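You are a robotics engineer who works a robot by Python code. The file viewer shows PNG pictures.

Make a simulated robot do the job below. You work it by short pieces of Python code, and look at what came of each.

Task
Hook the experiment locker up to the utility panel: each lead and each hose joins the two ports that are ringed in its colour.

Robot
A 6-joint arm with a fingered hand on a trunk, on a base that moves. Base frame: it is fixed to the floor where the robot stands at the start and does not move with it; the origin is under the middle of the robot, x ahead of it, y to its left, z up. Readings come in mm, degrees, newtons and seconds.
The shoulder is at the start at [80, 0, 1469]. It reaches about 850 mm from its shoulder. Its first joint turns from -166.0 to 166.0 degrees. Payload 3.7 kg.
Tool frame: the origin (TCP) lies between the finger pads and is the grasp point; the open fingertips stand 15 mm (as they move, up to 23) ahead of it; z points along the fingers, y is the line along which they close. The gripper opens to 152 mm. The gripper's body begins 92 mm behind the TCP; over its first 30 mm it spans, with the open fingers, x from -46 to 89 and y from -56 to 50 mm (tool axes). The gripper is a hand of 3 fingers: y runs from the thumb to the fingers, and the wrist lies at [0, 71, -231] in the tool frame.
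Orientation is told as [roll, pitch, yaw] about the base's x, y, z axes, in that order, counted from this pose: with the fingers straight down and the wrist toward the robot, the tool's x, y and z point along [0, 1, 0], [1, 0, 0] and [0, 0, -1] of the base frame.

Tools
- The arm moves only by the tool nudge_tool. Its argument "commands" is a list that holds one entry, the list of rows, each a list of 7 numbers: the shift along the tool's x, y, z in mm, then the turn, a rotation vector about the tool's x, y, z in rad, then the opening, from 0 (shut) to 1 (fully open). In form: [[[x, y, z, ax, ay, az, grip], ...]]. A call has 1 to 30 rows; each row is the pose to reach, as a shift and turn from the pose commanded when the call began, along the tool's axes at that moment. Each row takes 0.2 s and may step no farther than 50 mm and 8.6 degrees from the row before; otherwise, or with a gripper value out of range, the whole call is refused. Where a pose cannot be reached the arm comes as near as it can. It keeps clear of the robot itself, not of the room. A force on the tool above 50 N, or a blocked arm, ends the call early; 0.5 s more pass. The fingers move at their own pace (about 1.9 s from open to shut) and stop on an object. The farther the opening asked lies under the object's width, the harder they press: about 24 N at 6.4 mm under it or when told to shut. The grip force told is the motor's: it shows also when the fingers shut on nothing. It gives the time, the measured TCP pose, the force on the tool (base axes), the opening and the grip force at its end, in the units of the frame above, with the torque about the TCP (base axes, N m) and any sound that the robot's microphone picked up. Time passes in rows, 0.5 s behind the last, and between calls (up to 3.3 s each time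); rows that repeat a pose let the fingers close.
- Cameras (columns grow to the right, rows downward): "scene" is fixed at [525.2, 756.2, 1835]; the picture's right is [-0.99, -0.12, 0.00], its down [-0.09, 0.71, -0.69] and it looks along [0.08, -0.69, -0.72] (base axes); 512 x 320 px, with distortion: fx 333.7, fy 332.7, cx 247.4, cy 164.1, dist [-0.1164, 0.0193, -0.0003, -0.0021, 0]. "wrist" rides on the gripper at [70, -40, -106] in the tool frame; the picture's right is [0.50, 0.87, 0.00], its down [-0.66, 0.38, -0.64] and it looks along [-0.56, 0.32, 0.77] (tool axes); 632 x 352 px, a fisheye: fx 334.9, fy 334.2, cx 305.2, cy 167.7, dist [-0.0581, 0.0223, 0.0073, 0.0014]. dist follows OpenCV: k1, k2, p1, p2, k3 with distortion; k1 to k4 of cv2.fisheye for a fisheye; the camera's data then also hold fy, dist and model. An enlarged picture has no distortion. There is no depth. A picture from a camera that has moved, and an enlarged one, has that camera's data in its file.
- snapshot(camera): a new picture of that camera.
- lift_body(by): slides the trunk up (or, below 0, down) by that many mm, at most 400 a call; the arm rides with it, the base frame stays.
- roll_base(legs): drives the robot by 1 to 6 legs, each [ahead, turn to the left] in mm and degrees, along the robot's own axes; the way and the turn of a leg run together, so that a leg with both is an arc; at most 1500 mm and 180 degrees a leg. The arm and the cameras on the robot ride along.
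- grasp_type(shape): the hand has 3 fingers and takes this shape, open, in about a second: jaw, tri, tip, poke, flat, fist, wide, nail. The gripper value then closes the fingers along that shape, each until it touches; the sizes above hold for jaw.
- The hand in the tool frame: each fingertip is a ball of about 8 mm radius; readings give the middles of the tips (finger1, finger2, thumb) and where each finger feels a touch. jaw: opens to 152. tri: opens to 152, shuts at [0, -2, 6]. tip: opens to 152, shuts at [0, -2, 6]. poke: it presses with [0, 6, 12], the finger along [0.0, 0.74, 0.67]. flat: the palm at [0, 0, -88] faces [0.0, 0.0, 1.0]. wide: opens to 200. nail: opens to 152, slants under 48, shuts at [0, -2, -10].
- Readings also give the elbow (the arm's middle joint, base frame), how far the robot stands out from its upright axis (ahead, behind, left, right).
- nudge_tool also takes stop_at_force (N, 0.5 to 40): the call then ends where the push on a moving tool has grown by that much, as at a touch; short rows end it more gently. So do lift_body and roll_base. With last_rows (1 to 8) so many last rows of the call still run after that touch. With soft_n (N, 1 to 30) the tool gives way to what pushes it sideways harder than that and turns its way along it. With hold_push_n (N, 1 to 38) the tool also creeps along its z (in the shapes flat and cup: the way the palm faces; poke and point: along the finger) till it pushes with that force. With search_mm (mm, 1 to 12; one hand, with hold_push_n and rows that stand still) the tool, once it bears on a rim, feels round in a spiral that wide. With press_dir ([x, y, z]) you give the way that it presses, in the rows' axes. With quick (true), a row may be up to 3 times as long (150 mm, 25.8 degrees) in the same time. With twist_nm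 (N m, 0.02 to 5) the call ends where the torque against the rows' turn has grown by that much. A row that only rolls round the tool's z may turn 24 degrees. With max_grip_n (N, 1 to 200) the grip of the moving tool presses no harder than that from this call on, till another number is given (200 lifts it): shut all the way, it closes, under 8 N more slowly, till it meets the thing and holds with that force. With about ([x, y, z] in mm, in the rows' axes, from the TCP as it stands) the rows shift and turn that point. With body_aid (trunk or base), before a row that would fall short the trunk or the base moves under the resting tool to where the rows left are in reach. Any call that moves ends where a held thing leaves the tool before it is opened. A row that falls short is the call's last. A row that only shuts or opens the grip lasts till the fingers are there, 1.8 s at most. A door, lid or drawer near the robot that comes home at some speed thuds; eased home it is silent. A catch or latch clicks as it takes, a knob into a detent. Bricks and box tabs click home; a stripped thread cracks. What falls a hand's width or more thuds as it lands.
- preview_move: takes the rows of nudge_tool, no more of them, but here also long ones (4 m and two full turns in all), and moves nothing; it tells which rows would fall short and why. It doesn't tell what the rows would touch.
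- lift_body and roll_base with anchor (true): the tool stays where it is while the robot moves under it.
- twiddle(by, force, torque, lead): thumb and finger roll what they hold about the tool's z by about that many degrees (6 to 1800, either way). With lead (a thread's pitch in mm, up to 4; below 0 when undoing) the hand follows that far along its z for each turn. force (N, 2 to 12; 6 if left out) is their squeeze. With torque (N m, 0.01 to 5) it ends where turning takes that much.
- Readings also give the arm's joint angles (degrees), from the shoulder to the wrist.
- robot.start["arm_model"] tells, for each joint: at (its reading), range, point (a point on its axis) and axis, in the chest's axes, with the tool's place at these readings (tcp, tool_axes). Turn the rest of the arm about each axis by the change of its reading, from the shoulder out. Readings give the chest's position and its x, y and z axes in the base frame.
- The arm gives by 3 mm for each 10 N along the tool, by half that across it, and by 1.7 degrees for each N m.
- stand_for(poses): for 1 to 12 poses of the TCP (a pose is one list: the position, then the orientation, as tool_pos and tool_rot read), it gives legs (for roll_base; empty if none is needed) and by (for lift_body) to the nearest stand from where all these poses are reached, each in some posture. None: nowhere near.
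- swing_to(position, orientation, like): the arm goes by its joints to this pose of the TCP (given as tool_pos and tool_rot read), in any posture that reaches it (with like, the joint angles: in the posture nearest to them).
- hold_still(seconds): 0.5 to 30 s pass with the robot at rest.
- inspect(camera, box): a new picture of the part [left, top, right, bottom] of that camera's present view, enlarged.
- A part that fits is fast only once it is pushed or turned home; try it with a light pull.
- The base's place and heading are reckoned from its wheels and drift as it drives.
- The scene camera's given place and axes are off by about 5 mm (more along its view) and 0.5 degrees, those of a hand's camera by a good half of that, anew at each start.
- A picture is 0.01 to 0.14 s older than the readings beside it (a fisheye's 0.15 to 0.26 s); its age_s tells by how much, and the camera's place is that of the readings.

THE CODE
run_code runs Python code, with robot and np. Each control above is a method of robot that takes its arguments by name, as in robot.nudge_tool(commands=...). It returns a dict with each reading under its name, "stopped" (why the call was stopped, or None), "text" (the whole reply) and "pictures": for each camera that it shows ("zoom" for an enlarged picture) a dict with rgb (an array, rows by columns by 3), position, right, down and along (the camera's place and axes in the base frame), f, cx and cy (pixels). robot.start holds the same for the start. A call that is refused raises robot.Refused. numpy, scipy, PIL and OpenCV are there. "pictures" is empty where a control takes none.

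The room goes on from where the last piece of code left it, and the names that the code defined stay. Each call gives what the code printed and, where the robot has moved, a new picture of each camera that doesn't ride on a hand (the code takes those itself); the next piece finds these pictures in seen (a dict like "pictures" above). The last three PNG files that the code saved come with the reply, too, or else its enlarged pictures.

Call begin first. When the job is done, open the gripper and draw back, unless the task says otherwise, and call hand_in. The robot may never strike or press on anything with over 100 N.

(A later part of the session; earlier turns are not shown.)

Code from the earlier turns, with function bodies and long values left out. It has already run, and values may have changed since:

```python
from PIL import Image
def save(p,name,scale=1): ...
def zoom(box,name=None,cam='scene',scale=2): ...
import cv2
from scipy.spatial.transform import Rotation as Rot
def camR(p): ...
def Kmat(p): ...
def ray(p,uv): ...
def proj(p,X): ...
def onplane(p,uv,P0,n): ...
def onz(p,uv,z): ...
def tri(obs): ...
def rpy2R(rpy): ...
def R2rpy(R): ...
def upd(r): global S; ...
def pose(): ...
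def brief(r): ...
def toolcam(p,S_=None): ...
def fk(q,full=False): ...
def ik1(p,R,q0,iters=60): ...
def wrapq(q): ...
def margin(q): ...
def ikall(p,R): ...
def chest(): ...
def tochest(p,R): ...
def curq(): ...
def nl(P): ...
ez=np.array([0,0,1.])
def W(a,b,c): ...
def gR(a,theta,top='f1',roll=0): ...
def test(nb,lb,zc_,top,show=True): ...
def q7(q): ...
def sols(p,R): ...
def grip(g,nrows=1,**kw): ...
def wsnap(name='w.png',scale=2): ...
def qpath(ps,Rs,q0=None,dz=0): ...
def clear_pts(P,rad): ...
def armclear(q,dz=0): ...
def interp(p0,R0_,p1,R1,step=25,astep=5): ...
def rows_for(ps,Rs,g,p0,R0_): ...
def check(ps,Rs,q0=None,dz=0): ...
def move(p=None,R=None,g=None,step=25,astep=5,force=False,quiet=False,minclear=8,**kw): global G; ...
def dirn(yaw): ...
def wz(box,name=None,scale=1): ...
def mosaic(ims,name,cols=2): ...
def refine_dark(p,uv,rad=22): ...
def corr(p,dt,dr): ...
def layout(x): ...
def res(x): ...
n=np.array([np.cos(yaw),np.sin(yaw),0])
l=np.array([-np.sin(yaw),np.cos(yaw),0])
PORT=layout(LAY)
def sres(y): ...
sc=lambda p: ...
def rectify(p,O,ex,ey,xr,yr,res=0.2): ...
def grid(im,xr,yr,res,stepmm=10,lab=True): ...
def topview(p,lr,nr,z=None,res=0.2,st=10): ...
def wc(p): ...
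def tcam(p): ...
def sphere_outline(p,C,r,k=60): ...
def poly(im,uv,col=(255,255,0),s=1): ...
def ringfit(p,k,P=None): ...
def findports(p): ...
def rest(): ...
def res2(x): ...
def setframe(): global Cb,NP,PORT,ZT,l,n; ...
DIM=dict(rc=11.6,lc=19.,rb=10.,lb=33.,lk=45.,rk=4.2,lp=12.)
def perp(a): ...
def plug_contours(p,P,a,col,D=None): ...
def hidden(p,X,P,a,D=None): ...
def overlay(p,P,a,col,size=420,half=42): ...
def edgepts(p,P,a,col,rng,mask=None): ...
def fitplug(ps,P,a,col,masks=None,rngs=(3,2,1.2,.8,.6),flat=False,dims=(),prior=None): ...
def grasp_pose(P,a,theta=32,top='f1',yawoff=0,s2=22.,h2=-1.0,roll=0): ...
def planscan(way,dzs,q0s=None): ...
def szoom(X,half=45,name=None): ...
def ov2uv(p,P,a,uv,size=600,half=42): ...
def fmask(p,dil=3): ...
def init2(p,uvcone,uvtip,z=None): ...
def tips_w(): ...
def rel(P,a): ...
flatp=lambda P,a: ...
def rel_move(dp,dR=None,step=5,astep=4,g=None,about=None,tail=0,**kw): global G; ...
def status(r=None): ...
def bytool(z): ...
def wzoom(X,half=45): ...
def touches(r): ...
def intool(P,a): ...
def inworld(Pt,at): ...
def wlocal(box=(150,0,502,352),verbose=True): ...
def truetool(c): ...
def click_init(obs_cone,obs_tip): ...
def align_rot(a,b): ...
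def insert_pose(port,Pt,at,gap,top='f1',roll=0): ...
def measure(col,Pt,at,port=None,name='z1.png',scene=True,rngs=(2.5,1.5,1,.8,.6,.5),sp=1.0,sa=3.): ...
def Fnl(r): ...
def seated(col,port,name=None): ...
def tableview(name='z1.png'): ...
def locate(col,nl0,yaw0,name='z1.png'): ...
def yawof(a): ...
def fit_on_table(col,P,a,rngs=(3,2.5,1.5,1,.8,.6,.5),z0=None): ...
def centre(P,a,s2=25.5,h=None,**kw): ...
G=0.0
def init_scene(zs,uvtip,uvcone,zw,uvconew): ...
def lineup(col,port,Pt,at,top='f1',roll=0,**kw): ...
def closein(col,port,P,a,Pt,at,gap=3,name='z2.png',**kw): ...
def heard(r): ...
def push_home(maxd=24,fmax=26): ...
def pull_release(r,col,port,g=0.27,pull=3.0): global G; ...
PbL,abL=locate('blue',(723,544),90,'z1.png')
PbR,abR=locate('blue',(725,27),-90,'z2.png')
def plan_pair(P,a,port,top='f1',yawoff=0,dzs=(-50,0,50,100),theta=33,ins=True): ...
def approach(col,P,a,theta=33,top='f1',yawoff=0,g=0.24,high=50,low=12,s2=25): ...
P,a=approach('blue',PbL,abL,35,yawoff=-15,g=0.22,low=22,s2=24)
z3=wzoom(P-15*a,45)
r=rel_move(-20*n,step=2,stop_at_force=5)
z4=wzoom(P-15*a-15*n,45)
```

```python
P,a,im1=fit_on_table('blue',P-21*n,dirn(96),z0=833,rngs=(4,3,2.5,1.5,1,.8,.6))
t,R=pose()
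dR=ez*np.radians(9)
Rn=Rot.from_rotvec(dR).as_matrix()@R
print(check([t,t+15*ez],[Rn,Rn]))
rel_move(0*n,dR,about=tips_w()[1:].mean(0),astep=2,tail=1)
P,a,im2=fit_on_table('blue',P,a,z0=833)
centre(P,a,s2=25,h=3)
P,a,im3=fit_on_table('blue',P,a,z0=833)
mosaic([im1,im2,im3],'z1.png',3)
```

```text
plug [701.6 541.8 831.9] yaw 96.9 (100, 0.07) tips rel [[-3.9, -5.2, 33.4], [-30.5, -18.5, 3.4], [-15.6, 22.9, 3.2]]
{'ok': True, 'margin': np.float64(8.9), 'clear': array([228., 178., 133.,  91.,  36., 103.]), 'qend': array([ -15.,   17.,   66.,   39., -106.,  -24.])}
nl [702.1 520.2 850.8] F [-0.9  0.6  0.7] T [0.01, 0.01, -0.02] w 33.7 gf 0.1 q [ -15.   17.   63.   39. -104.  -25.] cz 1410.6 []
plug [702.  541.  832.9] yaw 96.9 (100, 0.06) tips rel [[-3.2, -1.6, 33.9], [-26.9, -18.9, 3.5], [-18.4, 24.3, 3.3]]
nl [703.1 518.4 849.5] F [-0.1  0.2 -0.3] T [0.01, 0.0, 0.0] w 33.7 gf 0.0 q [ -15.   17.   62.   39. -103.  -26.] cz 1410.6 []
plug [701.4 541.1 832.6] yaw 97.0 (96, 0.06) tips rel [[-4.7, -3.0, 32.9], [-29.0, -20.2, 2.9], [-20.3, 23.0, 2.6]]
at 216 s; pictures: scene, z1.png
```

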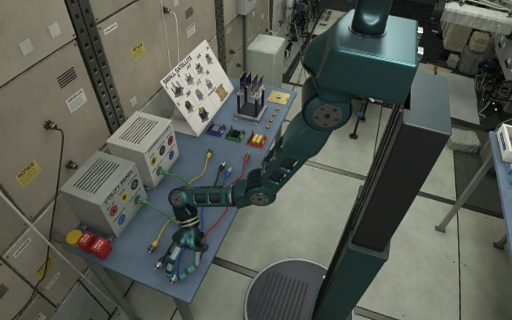

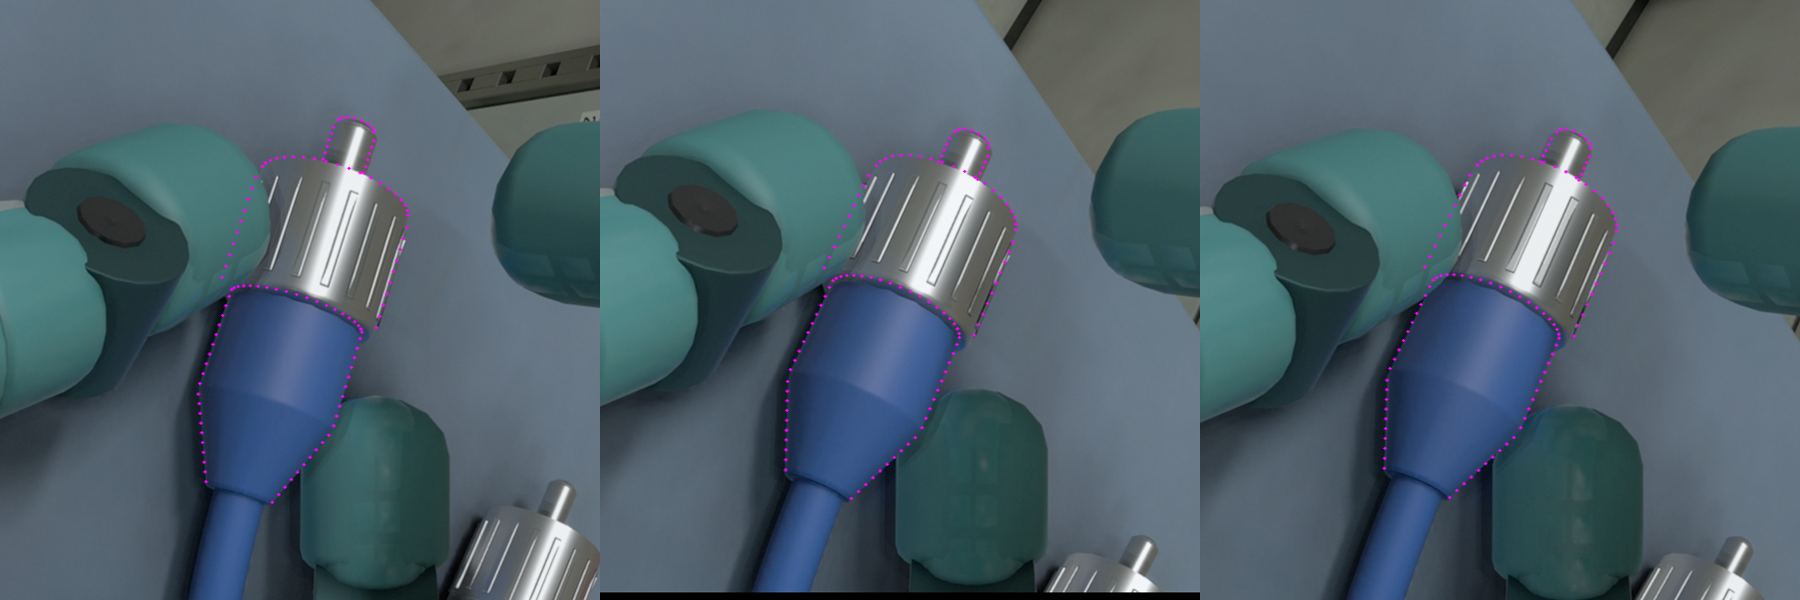

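```python
def to_table(col,P,a):
    rel_move(-0.5*ez,step=3,g=0.185,tail=2,max_grip_n=200)
    for i in range(8):
        r=rel_move(-(5 if i==0 else 1.5)*ez,step=1,tail=3)
        if Fnl(r)[2]>3: break
    return fit_on_table(col,P,a,z0=833,rngs=(2.5,1.5,1,.8,.6))
def pinch(P,a,lift=14):
    global G
    G=0.135;r=grip(G,4,max_grip_n=200);status(r);print(r['fingertips'])
    z3=wzoom(P-15*a,40)
    r=rel_move(lift*ez,step=3,tail=2);print(r['fingertips'])
    G=0.0;r=grip(0.0,6,max_grip_n=16);status(r);print(r['fingertips'])
    z4=wzoom(P-15*a+12*ez,40)
    return z3,z4
rel_move(-0.8*np.cross(ez,a)-0.5*a,ez*np.radians(4),about=tips_w()[1:].mean(0),astep=2,tail=1)
P,a,im=to_table('blue',P,a)
z3,z4=pinch(P,a)
mosaic([im,z3,z4],'z1.png',3)
```

```text
nl [705.6 518.8 849.1] F [ 0.7  0.9 -1. ] T [0.0, -0.02, -0.02] w 33.7 gf 0.0 q [ -14.   21.   56.   37. -105.  -30.] cz 1410.6 []
nl [706.  519.  849.3] Fm [-0.5 -0.2  1.8] T [-0.03, 0.02, 0.01] w 27.0 gf 1.4 q [ -14.   21.   56.   37. -104.  -30.] cz 1410.6 ['touch: [-, [-14.7, 2.0, 5.9], [-5.2, -16.9, 7.7]]']
nl [704.9 517.8 842.8] Fm [-0.1  0.1  0.4] T [-0.02, 0.0, -0.02] w 25.2 gf 0.4 q [ -14.   21.   53.   36. -103.  -32.] cz 1412.0 ['touch: [-, [-13.5, 5.1, 4.9], [-3.1, -14.6, 7.0]]']
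nl [705.5 517.8 842.6] Fm [-0.   0.1  0.4] T [-0.03, -0.02, 0.01] w 25.8 gf 0.5 q [ -14.   22.   53.   36. -102.  -32.] cz 1412.1 ['touch: [-, [-14.3, 4.3, 4.9], [-2.8, -14.9, 7.2]]']
nl [704.7 517.2 841. ] Fm [-0.4 -0.   1.9] T [0.05, 0.02, 0.01] w 25.8 gf 0.5 q [ -14.   22.   52.   36. -102.  -32.] cz 1412.1 ['touch: [-, [-19.0, 5.7, 7.9], [-3.2, -17.5, 11.0]]']
nl [704.6 517.4 840.8] Fm [-0.3  0.6  5.1] T [0.04, 0.01, -0.03] w 26.4 gf 0.5 q [ -14.   22.   51.   36. -102.  -33.] cz 1412.0 ['touch: [-, [-21.5, 7.2, 9.0], [-4.5, -20.2, 12.8]]']
plug [701.5 540.  832.6] yaw 95.6 (84, 0.06) tips rel [[-7.0, -2.2, 21.7], [-26.0, -18.3, -4.4], [-22.9, 17.4, -3.8]]
nl [705.1 517.8 840.3] Fm [-0.6  0.2  5.1] T [0.06, 0.01, 0.03] w 23.9 gf 14.0 q [ -14.   22.   52.   36. -102.  -33.] cz 1411.9 ['touch: [[6.9, 1.6, 8.9], [-13.4, 4.1, 4.0], [-1.9, -14.2, 5.7]]']
[[9.1, 5.5, 1.7], [-15.2, 9.3, 4.8], [-0.7, -18.5, 5.6]]
nl [705.8 518.6 854.3] Fm [-0.2  0.  -0.3] T [0.07, 0.0, -0.02] w 23.7 gf 9.4 q [ -15.   21.   57.   37. -105.  -30.] cz 1412.8 ['touch: [[6.9, 1.9, 9.5], [-13.1, 3.9, 4.6], [-2.3, -14.5, 6.0]]']
[[9.9, 5.7, 2.7], [-15.8, 9.2, 4.7], [-0.7, -18.5, 5.6]]
nl [705.8 518.5 854.3] Fm [-0.  -0.2 -0.3] T [0.02, -0.01, 0.01] w 23.8 gf 11.4 q [ -15.   21.   57.   37. -105.  -30.] cz 1412.8 ['touch: [[6.8, 1.6, 7.5], [-13.1, 3.8, 5.5], [-3.4, -14.0, 6.1]]']
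[[9.9, 5.7, 2.7], [-15.8, 9.2, 4.7], [-0.7, -18.5, 5.6]]
at 229 s; pictures: scene, z1.png
```

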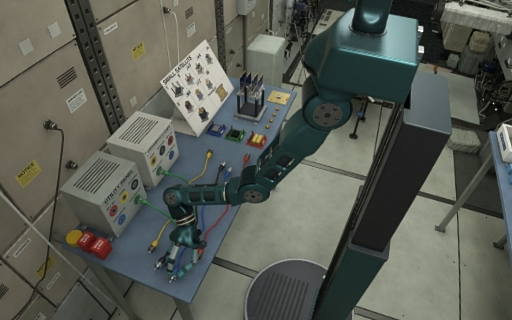

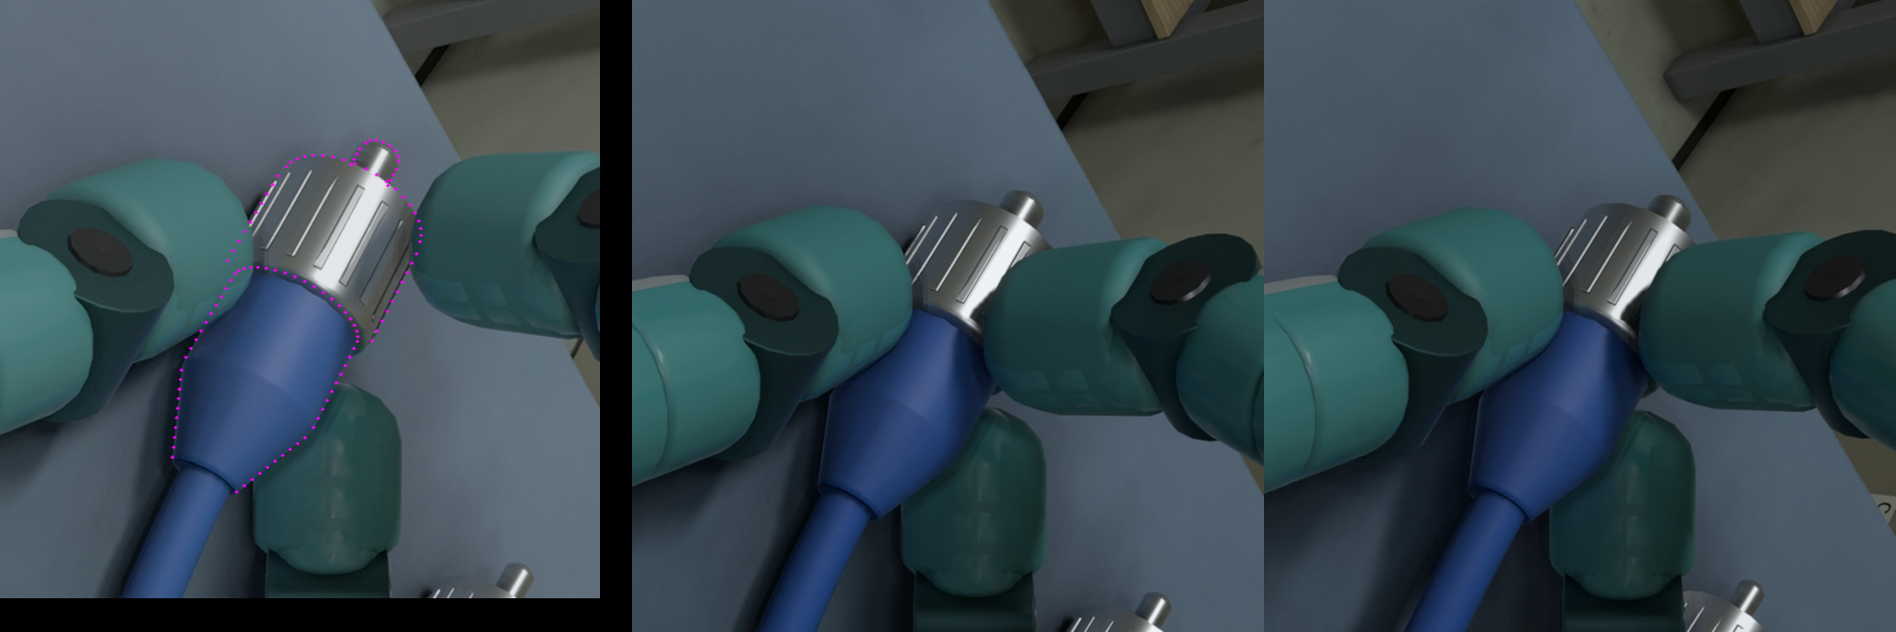

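```python
t,R=pose()
move(t+25*ez-10*l,gR(dirn(75),34),step=10)
move(W(725,455,975),gR(dirn(45),30),step=15)
move(W(860,435,945),gR(dirn(45),28),step=15)
r=grip(0.0,4,max_grip_n=20);status(r);rest()
Pt,at=np.array([3.,1,27.]),np.array([.42,.14,.9]);at/=np.linalg.norm(at)
P,a,Pt,at=measure('blue',Pt,at,rngs=(4,3,2.5,1.5,1,.8,.6,.5),sp=3,sa=10)
```

```text
nl [704.2 509.  878.6] F [-0.1 -0.4 -0.6] T [0.02, -0.02, 0.02] w 24.5 gf 10.7 q [ -13.   10.   78.   43. -104.  -14.] cz 1412.9 ['touch: [[6.9, 1.9, 9.1], [-12.7, 3.2, 5.1], [-2.6, -13.9, 5.2]]']
nl [724.3 455.1 973.8] F [ 0.   0.3 -1.2] T [-0.01, -0.02, 0.01] w 23.9 gf 11.3 q [ -7.  -5. 114.  49. -99.  16.] cz 1412.8 ['touch: [[6.5, 3.1, 9.0], [-13.3, 3.4, 5.2], [-2.4, -14.2, 6.1]]']
nl [862.1 434.9 946. ] F [ 0.3 -0.1 -0.1] T [0.02, -0.03, 0.0] w 23.8 gf 11.1 q [ -2.  17.  78.  50. -94.   2.] cz 1412.9 ['touch: [[6.6, 2.6, 9.6], [-13.1, 4.4, 4.8], [-3.4, -14.5, 4.8]]']
nl [862.1 434.7 945.8] Fm [ 0.2  0.1 -0.5] T [0.02, 0.02, -0.03] w 23.3 gf 13.6 q [ -2.  17.  78.  50. -93.   1.] cz 1412.8 ['touch: [[6.2, 3.2, 9.1], [-13.2, 4.0, 4.6], [-2.7, -14.0, 4.9]]']
ports ['Uyellow', 'Ublack'] shift [-0.5  0.5  0.2] [0.01, -0.01, 0.02] res 0.06
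plug [877.4 452.9 938.8] [67.4 73.6  5.9] (134, 0.08) in hand [ 4.7  1.2 24.2] [47.1 22.  85.4]
at 236 s; pictures: scene, z1.png
```

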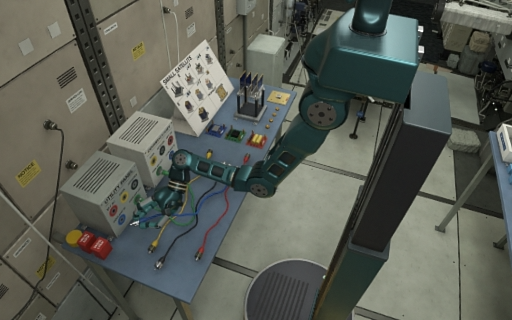

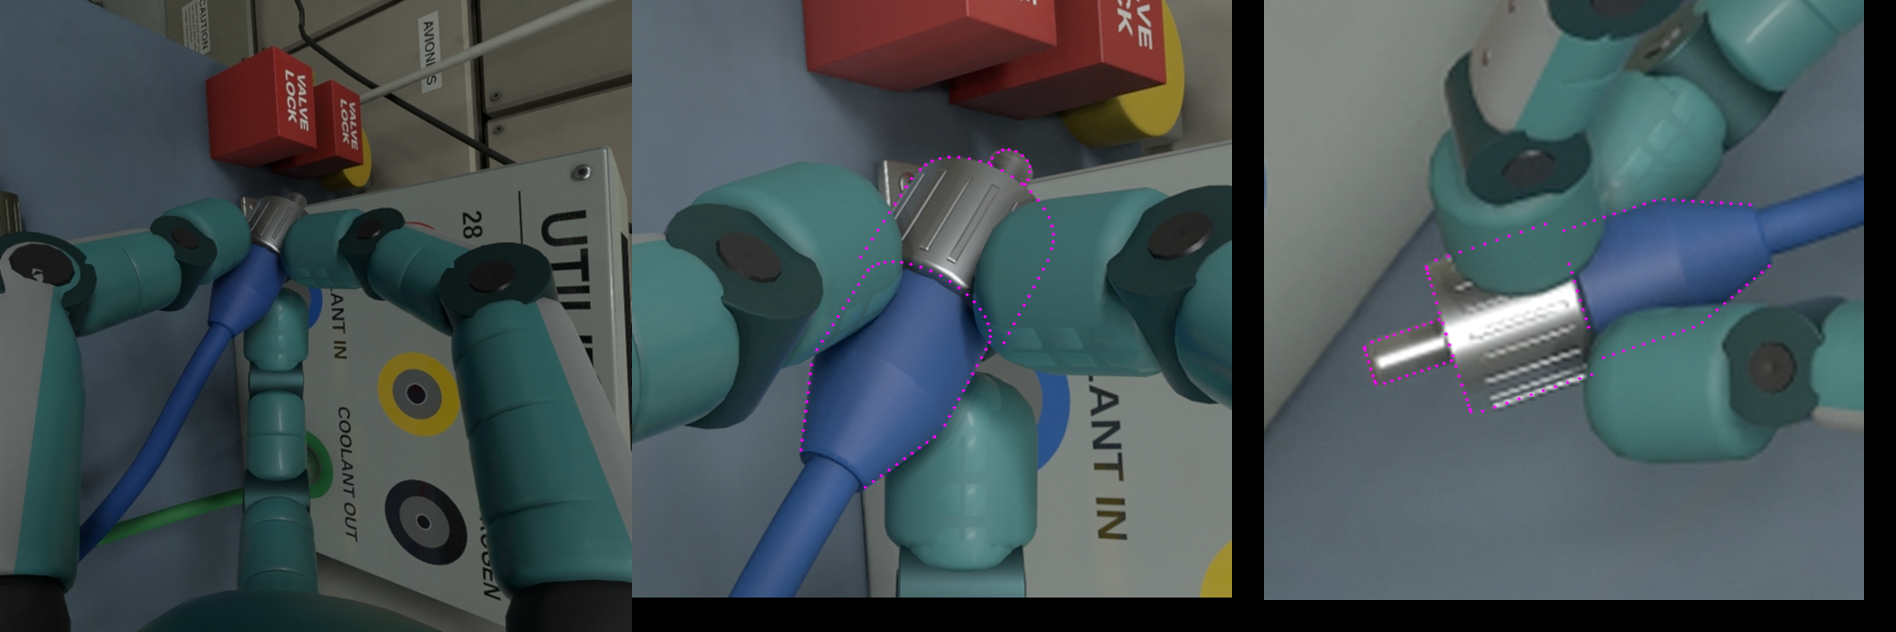

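```python
r=upd(robot.lift_body(by=-30));status(r)
P,a,Pt,at=lineup('blue','Ublue',Pt,at)
P,a,Pt,at=closein('blue','Ublue',P,a,Pt,at)
```

```text
nl [861.9 434.  916.4] F [-0.5 -0.5  0.1] T [0.0, -0.02, 0.0] w 24.0 gf 14.0 q [ -2.  17.  78.  50. -93.   1.] cz 1386.1 ['touch: [[5.3, 1.5, 7.5], [-12.8, 4.3, 4.3], [-2.4, -13.2, 5.2]]']
nl [896.  424.1 890.5] F [-0.5  0.7  0.1] T [-0.03, 0.0, 0.04] w 23.6 gf 13.7 q [-20.  10.  84.  24. -52.  57.] cz 1386.1 ['touch: [[5.8, 1.8, 7.1], [-13.6, 3.8, 4.1], [-1.4, -13.4, 5.5]]']
nl [921.4 423.7 879.2] F [0.1 0.9 0.3] T [0.0, 0.0, 0.02] w 23.7 gf 14.2 q [-19.  15.  75.  26. -49.  53.] cz 1386.1 ['touch: [[5.0, 1.8, 7.9], [-12.4, 3.3, 3.5], [-3.1, -14.6, 4.7]]']
ports ['Ured', 'Uyellow', 'Ublue'] shift [-0.3  0.1  0.3] [-0.05, -0.01, -0.02] res 0.04
plug [943.7 424.1 870.8] [100.   -0.1  -1.6] (110, 0.05) in hand [ 4.8  0.8 24.1] [46.3 21.2 86.1]
tip-port [-11.7   0.2  -2.2] face-port [-22.5   0.2  -2. ]
nl [929.1 422.8 880.7] Fm [ 0.3 -0.2 -0.2] T [-0.02, -0.02, 0.03] w 23.9 gf 14.1 q [-18.  16.  73.  28. -48.  51.] cz 1386.1 ['touch: [[5.1, 2.3, 8.4], [-13.6, 4.6, 3.6], [-2.2, -14.5, 5.0]]']
ports ['Ured', 'Uyellow', 'Ublue', 'Ugreen'] shift [-0.2  0.6  0.7] [-0.05, -0.01, -0.03] res 0.03
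plug [952.3 423.7 872.9] [100.    1.2   1.3] (125, 0.06) in hand [ 4.5  1.2 24.5] [47.4 21.4 85.4]
tip-port [-3.1 -0.   0.2] face-port [-13.9  -0.2   0. ]
at 243 s; pictures: scene, z1.png, z2.png
```

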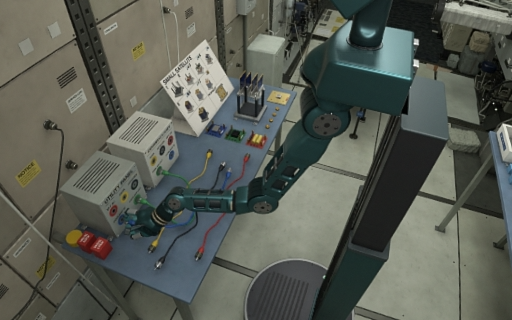

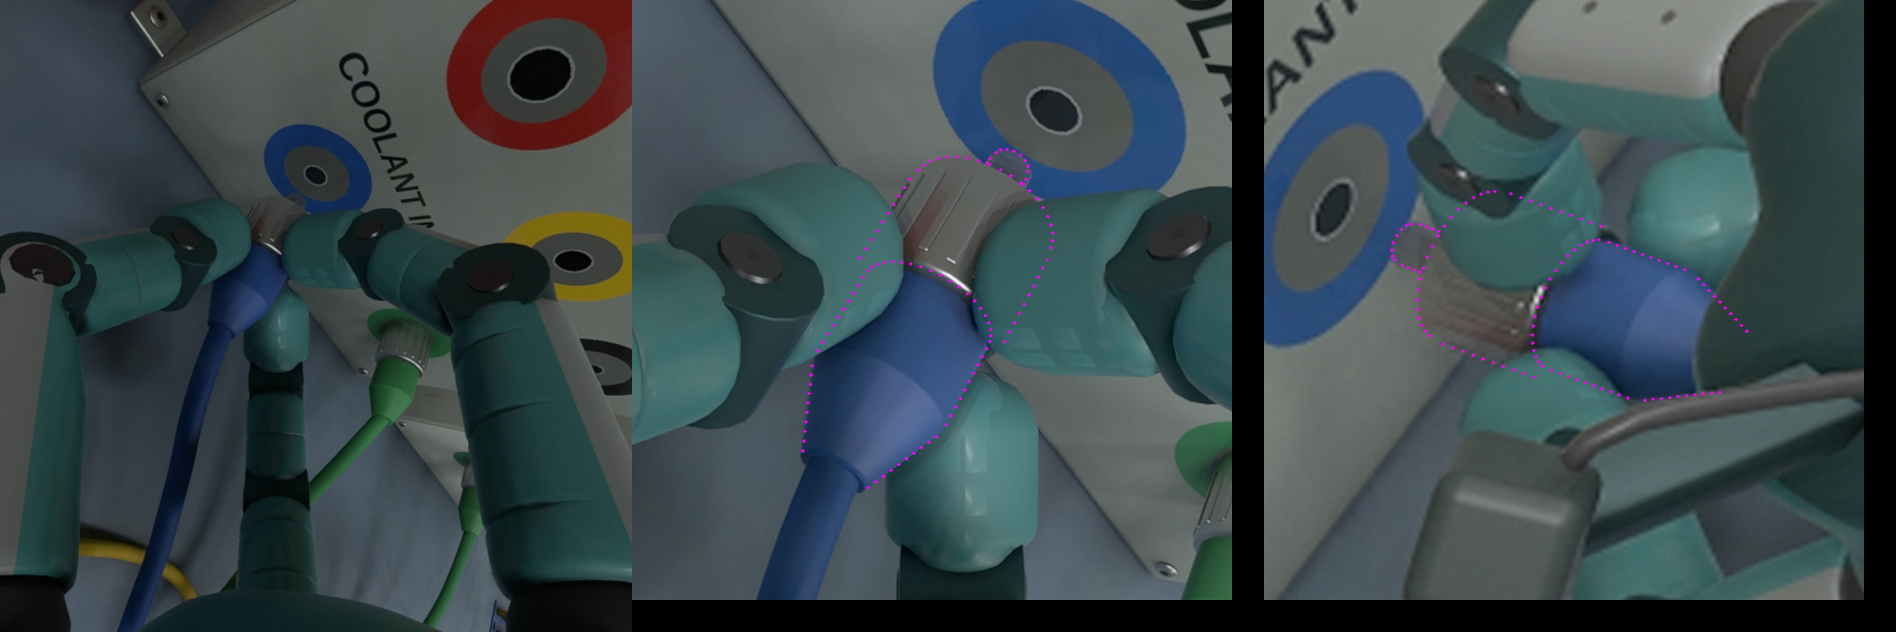

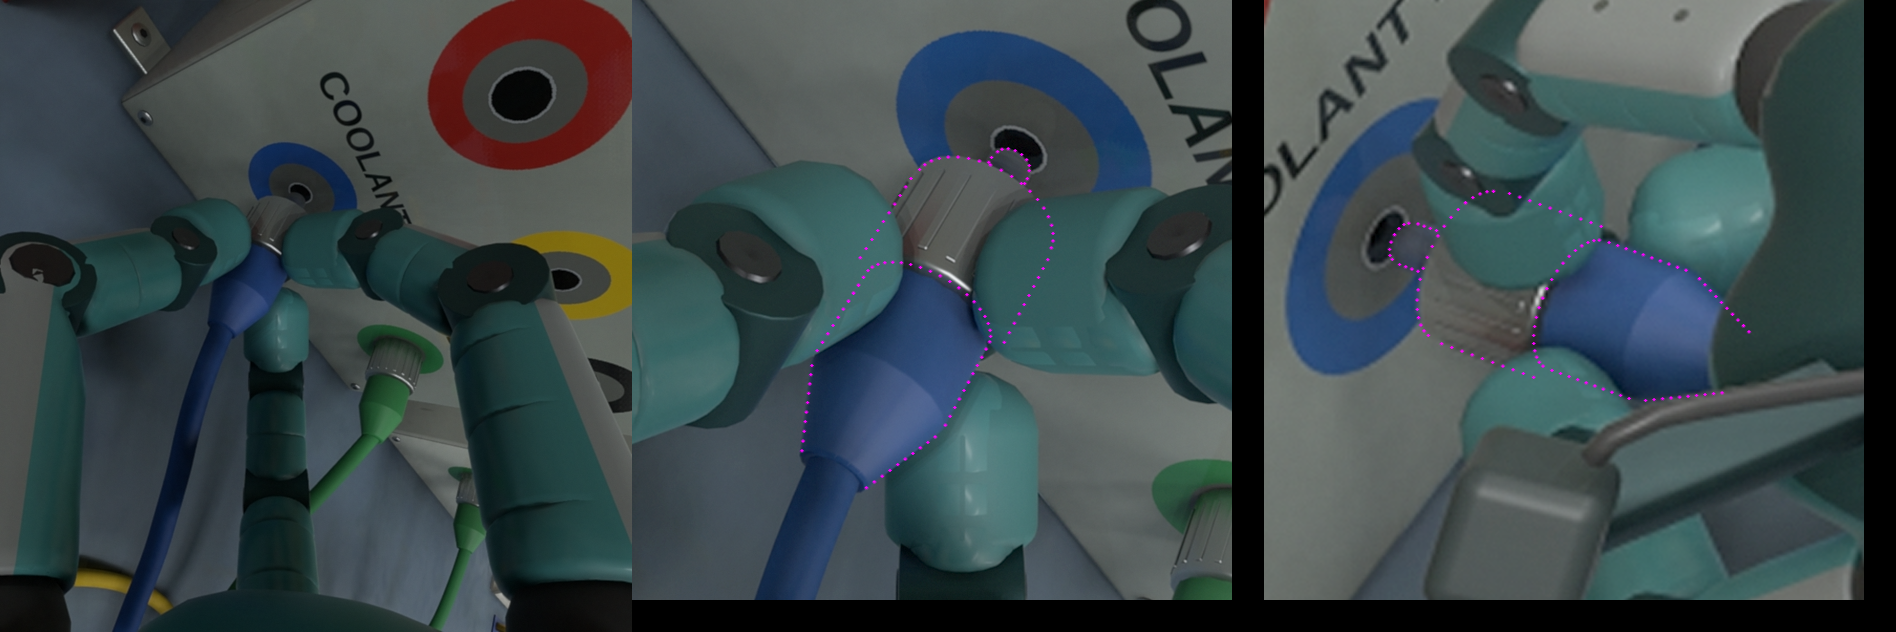

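```python
def plug_in(col,port,P,a,Pt,at,**kw):
    T=P+DIM['lp']*a;d=nl(PORT[port]-T)
    if np.hypot(d[1],d[2])>0.45: rel_move(W(0.5,d[1]*.8,d[2]*.8),step=1,tail=1)
    r=rel_move((d[0]+8)*n,step=1,stop_at_force=5)
    r=grip(G,3);status(r)
    P,a,Pt,at=measure(col,Pt,at,port,rngs=(1.5,1,.8,.6,.5),**kw)
    ok=False
    if (P+DIM['lp']*a-PORT[port])@n>1.5: r=push_home();ok=bool(heard(r))
    return r,ok,P,a,Pt,at
r,ok,P,a,Pt,at=plug_in('blue','Ublue',P,a,Pt,at)
if ok: pull_release(r,'blue','Ublue')
else: mosaic([seated('blue','Ublue')],'z2.png',1)
```

```text
nl [934.9 423.5 883.4] F [-3.4 -0.7  1.5] T [0.02, -0.05, 0.03] w 23.8 gf 20.1 q [-18.  17.  72.  28. -48.  50.] cz 1386.4 ['touch: [[5.7, 1.2, 9.8], [-12.7, 4.5, 4.5], [-2.0, -13.8, 5.0]]', "stopped in row 11: the force on the tool changed by as much as was asked; the commanded pose now lies on the row's line, as far along as the tool got"]
nl [934.8 423.4 882.9] Fm [-3.2 -0.5  1.7] T [-0.01, -0.02, 0.03] w 24.1 gf 19.6 q [-18.  17.  72.  29. -48.  50.] cz 1386.4 ['touch: [[5.3, 1.5, 9.4], [-12.8, 4.7, 4.2], [-2.1, -14.1, 4.2]]']
ports ['Ured', 'Ublue', 'Ugreen'] shift [-0.   0.5 -0.2] [0.03, 0.05, 0.01] res 0.07
plug [957.8 424.2 873.2] [99.9 -0.6 -4.6] (103, 0.04) in hand [ 3.5  0.6 24.6] [41.8 20.5 88.5]
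tip-port [ 2.5  0.3 -0.1] face-port [-8.3  0.3  0.4]
nl [936.1 423.1 882.6] Fm [-4.8  0.5  1.5] T [-0.03, -0.08, 0.01] w 24.8 gf 20.2 q [-18.  18.  71.  29. -48.  50.] cz 1386.4 ['touch: [[5.8, 3.0, 10.3], [-13.3, 5.3, 3.8], [-1.3, -14.5, 5.0]]']
nl [937.3 422.  882.1] Fm [-7.4 -0.3  1.7] T [0.05, 0.0, 0.02] w 25.5 gf 19.9 q [-18.  18.  70.  29. -48.  50.] cz 1386.0 ['touch: [[6.8, 3.1, 10.0], [-13.1, 5.0, 3.8], [-2.1, -13.7, 5.4]]']
nl [938.7 424.  883. ] Fm [-12.   -0.6   2.4] T [-0.02, -0.03, 0.03] w 25.4 gf 19.4 q [-18.  18.  70.  29. -47.  49.] cz 1385.4 ['touch: [[6.4, 2.6, 9.7], [-13.3, 5.3, 3.7], [-1.6, -13.9, 4.3]]']
nl [939.9 423.1 881. ] Fm [-14.8  -0.2   2.8] T [0.01, 0.05, 0.02] w 25.8 gf 19.8 q [-17.  19.  69.  29. -48.  49.] cz 1385.4 ['touch: [[7.3, 3.0, 9.8], [-12.4, 5.7, 4.1], [-1.3, -13.7, 4.8]]']
nl [945.5 424.4 882.7] Fm [-13.4  -0.7   2.9] T [0.06, 0.04, 0.0] w 25.5 gf 19.9 q [-17.  19.  68.  30. -47.  49.] cz 1385.4 ['touch: [[6.9, 2.4, 9.7], [-13.3, 3.7, 3.6], [-2.2, -14.2, 4.1]]', 'heard: snap']
nl [944.6 423.  883.3] Fm [-1.8  1.   2.8] T [-0.02, -0.07, 0.02] w 24.5 gf 20.8 q [-17.  19.  69.  30. -47.  49.] cz 1387.0 ['touch: [[5.6, 1.5, 8.3], [-12.7, 3.3, 4.2], [-1.8, -13.8, 5.6]]']
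nl [944.1 423.  883.3] Fm [4.1 1.8 0.8] T [0.0, -0.07, 0.02] w 23.8 gf 20.0 q [-17.  18.  70.  29. -47.  49.] cz 1386.5 ['touch: [[5.0, 2.4, 8.9], [-12.9, 4.0, 3.9], [-2.4, -13.6, 5.2]]']
Ublue face-port [ 0.9  0.6 -0. ] [100.    2.1  -0.1] (49, 0.17)
nl [941.5 423.6 887. ] Fm [-1.1  0.2 -1.4] T [-0.02, -0.07, 0.0] w 41.5 gf 0.1 q [-18.  18.  70.  29. -48.  50.] cz 1386.0 ['touch: [[25.8, 13.7, 12.5], -, -]']
nl [930.1 423.6 885.5] F [0.  0.6 0. ] T [0.04, 0.02, 0.0] w 40.6 gf 0.0 q [-18.  16.  74.  28. -49.  51.] cz 1386.0 []
nl [910.4 423.6 910. ] F [-0.1  0.4 -0.3] T [-0.01, -0.01, -0.03] w 39.8 gf 0.0 q [-19.  12.  85.  24. -55.  56.] cz 1386.0 []
Ublue face-port [ 2.   0.3 -0. ] [99.5  6.7  7.9] (94, 0.07)
at 263 s; pictures: scene, z1.png, z2.png
```

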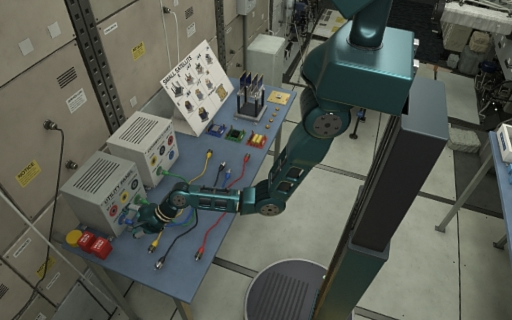

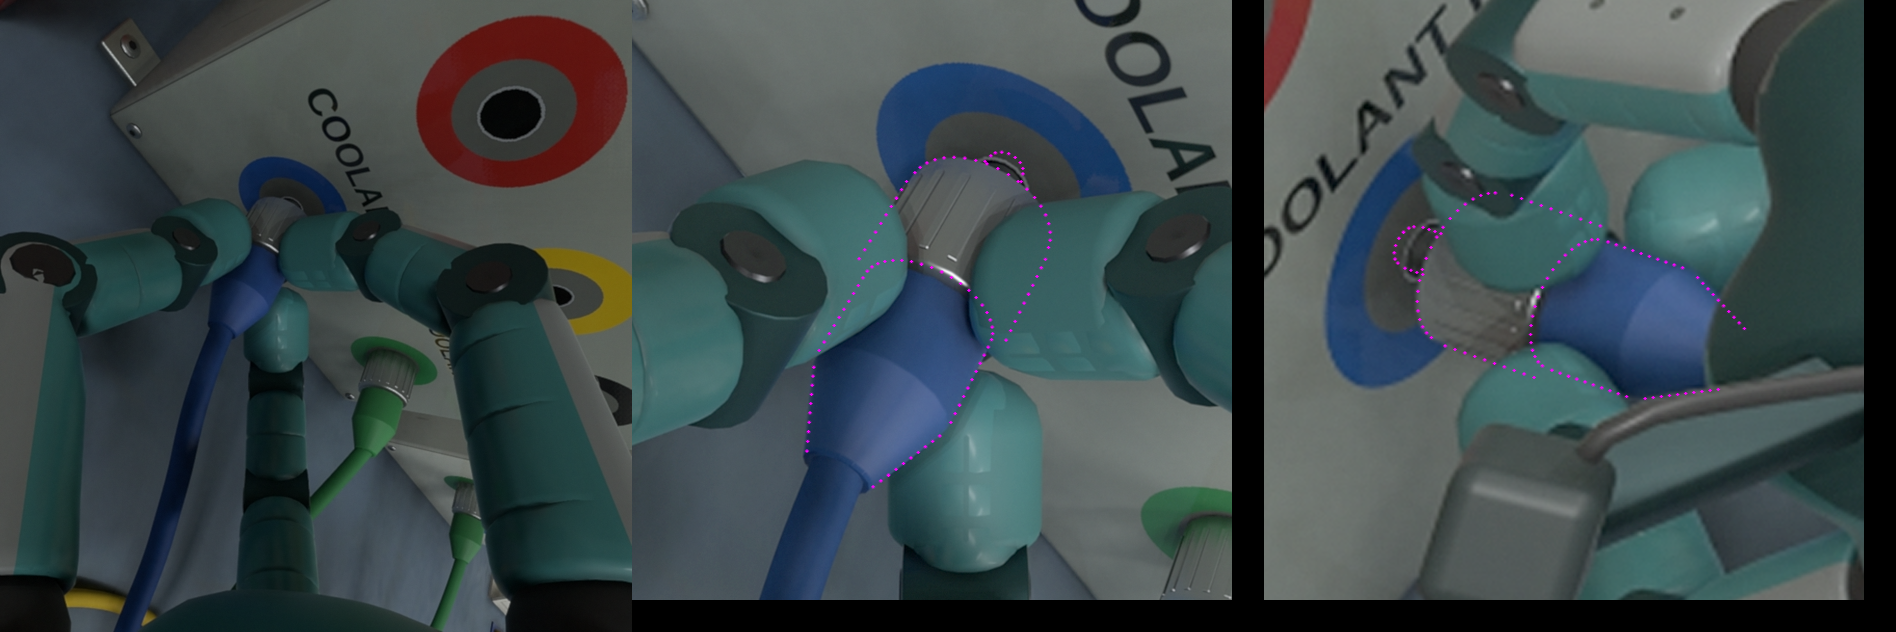

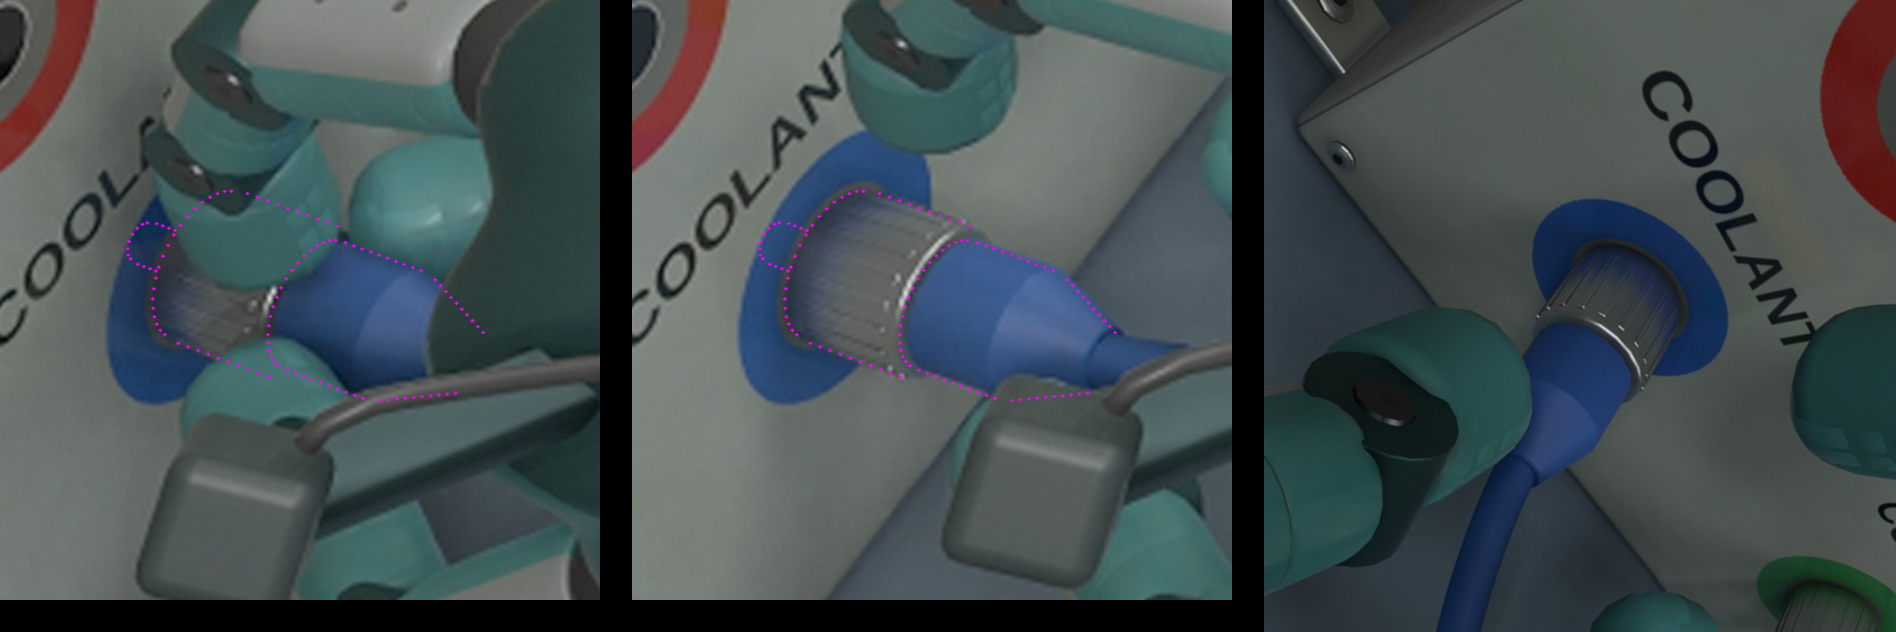

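```python
def park(l_=40):
    t,R=pose()
    move(t+(max(0,990-t[2])+10)*ez-30*n,R,step=15)
    move(W(830,l_,1040),gR(dirn(-35),33))
    tableview()
park()
```

```text
nl [ 879.   424.2 1000.6] F [ 0.7 -0.4  0.6] T [-0.01, 0.01, -0.03] w 39.8 gf 0.0 q [-21.  10. 108.  20. -74.  67.] cz 1386.0 []
nl [ 827.2   37.8 1037.9] F [ 0.2  0.3 -0.6] T [0.01, -0.03, 0.03] w 39.8 gf 0.1 q [ 30.  10. 120.  31. -92.  59.] cz 1386.9 []
at 268 s; pictures: scene, z1.png
```

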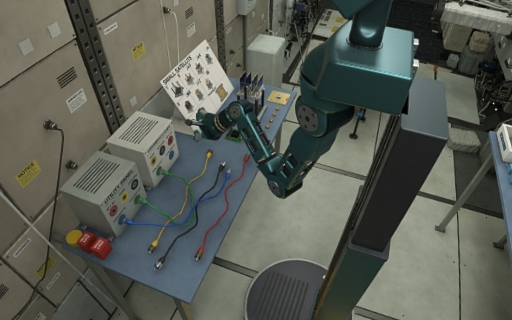

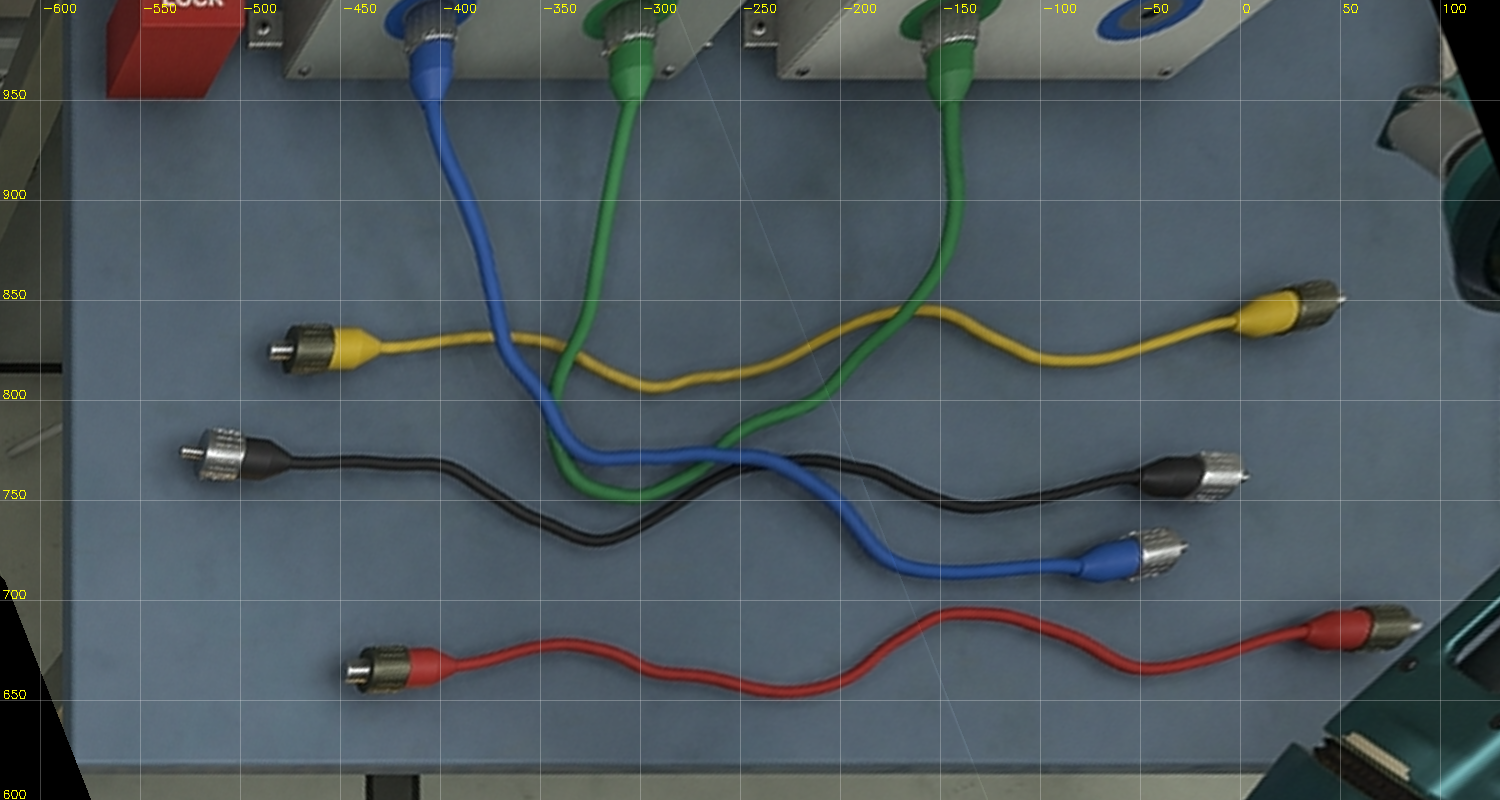

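```python
P,a=locate('blue',(723,40),-78,'z2.png')
r=upd(robot.lift_body(by=-40));status(r)
P,a=approach('blue',P,a,35,g=0.22,high=60,low=12)
```

```text
blue [723.1  42.  835.8] yaw -78.2 (107, 0.1)
nl [828.   38.1 998.4] F [-0.1 -0.  -0.5] T [0.03, 0.04, 0.02] w 39.8 gf 0.0 q [ 30.  10. 119.  31. -92.  59.] cz 1348.7 []
nl [717.5  64.  904.3] F [ 0.4  0.3 -0.7] T [0.01, 0.0, -0.04] w 33.5 gf 0.1 q [  7.  -8. 118. -16. -67. 115.] cz 1348.7 []
nl [717.3  65.1 869.6] F [-0.5  0.6 -0.8] T [0.0, 0.02, 0.0] w 33.5 gf 0.1 q [  7.  -8. 111. -16. -61. 117.] cz 1348.7 []
nl [717.8  66.  858.3] F [0.1 0.  0.2] T [0.0, -0.03, -0.01] w 33.5 gf 0.1 q [  7.  -8. 109. -16. -59. 117.] cz 1348.7 []
plug [725.2  40.  833.1] yaw -77.8 (84, 0.1) tips rel [[-7.8, -1.4, 41.5], [-29.4, -24.1, 11.3], [-29.5, 19.5, 11.6]]
at 274 s; pictures: scene, z2.png, z1.png
```

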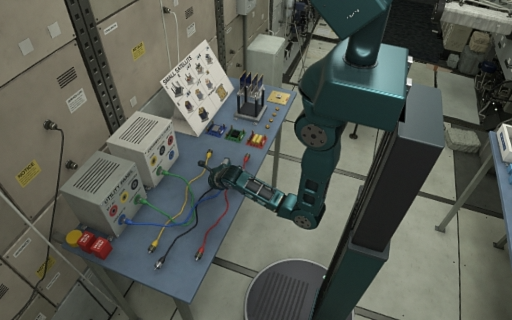

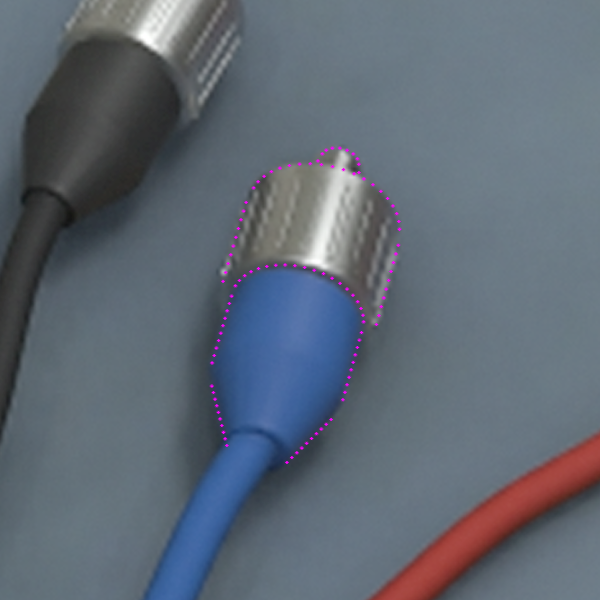

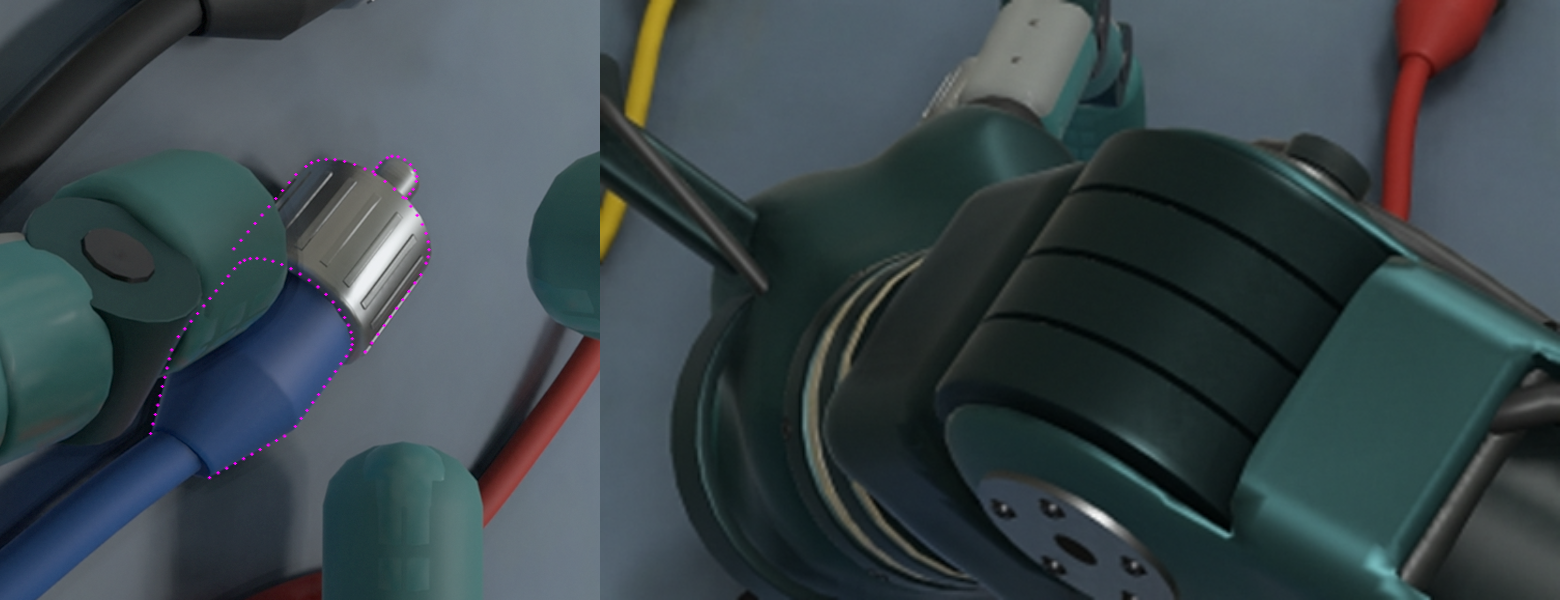

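```python
def grab(col,P,a,s2=26):
    centre(P,a,s2=s2,h=4)
    P,a,im0=fit_on_table(col,P,a,z0=833)
    m=rel(P,a)[1:].mean(0)
    if abs(m[1])>1.5 or abs(m[0]+s2)>1.5: centre(P,a,s2=s2,h=3)
    P,a,im=to_table(col,P,a)
    z3,z4=pinch(P,a)
    mosaic([im0,im,z3,z4],'z1.png',2)
    return P,a
P,a=grab('blue',P,a)
```

```text
nl [722.   63.1 851.5] F [-0.2  0.4 -0.3] T [0.01, 0.03, 0.03] w 33.5 gf 0.0 q [  8.  -8. 107. -16. -57. 117.] cz 1348.7 []
plug [725.9  39.3 831.9] yaw -77.6 (100, 0.08) tips rel [[-4.9, 1.8, 36.0], [-26.5, -20.9, 5.8], [-26.5, 22.8, 6.1]]
nl [721.6  63.1 851.3] Fm [-0.1  0.1  0.2] T [0.01, -0.01, -0.03] w 28.0 gf 0.1 q [  8.  -8. 107. -16. -57. 117.] cz 1348.7 []
nl [721.2  61.8 845.8] Fm [-0.1  0.2 -0.2] T [-0.01, 0.02, 0.03] w 28.1 gf 0.0 q [  8.  -8. 106. -16. -56. 117.] cz 1348.7 []
nl [721.8  63.1 844.6] Fm [0.2 0.  1.9] T [0.05, 0.07, -0.05] w 27.9 gf 0.0 q [  8.  -8. 106. -16. -56. 117.] cz 1348.7 []
nl [721.9  62.3 843.4] Fm [-0.8 -0.2  3.8] T [0.07, 0.13, 0.0] w 27.4 gf 0.1 q [  8.  -8. 106. -16. -56. 117.] cz 1348.7 []
plug [726.9  38.6 831.6] yaw -78.2 (96, 0.09) tips rel [[-6.2, -0.3, 26.3], [-26.0, -19.4, -0.0], [-25.9, 18.5, -0.4]]
nl [721.9  63.8 845.6] Fm [-0.9 -0.   6. ] T [0.06, 0.0, -0.01] w 22.2 gf 8.9 q [  7.  -8. 106. -16. -55. 118.] cz 1348.8 ['touch: [-, [-13.5, 2.4, 6.5], [-4.2, -13.5, 5.6]]']
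[[1.8, 1.3, -2.3], [-14.6, 9.1, 6.0], [0.3, -17.1, 5.3]]
nl [721.5  62.5 857.3] Fm [-0.1  0.1 -0.1] T [-0.03, -0.01, -0.01] w 22.0 gf 3.1 q [  8.  -8. 108. -16. -58. 117.] cz 1348.0 ['touch: [-, [-14.3, 1.4, 6.4], [-5.1, -13.2, 5.8]]']
[[12.1, 6.5, 4.4], [-15.6, 9.2, 5.5], [-0.2, -17.5, 5.1]]
nl [722.1  63.  860.8] Fm [ 0.3  0.2 -0.7] T [0.01, 0.0, 0.0] w 7.4 gf 0.0 q [  8.  -8. 109. -16. -58. 116.] cz 1348.0 ['stopped in row 1: the held thing left the tool; the commanded pose is now the measured one']
[[11.0, 5.8, 5.8], [-11.1, 5.9, 6.9], [0.1, -11.6, 6.5]]
at 285 s; pictures: scene, z1.png
```

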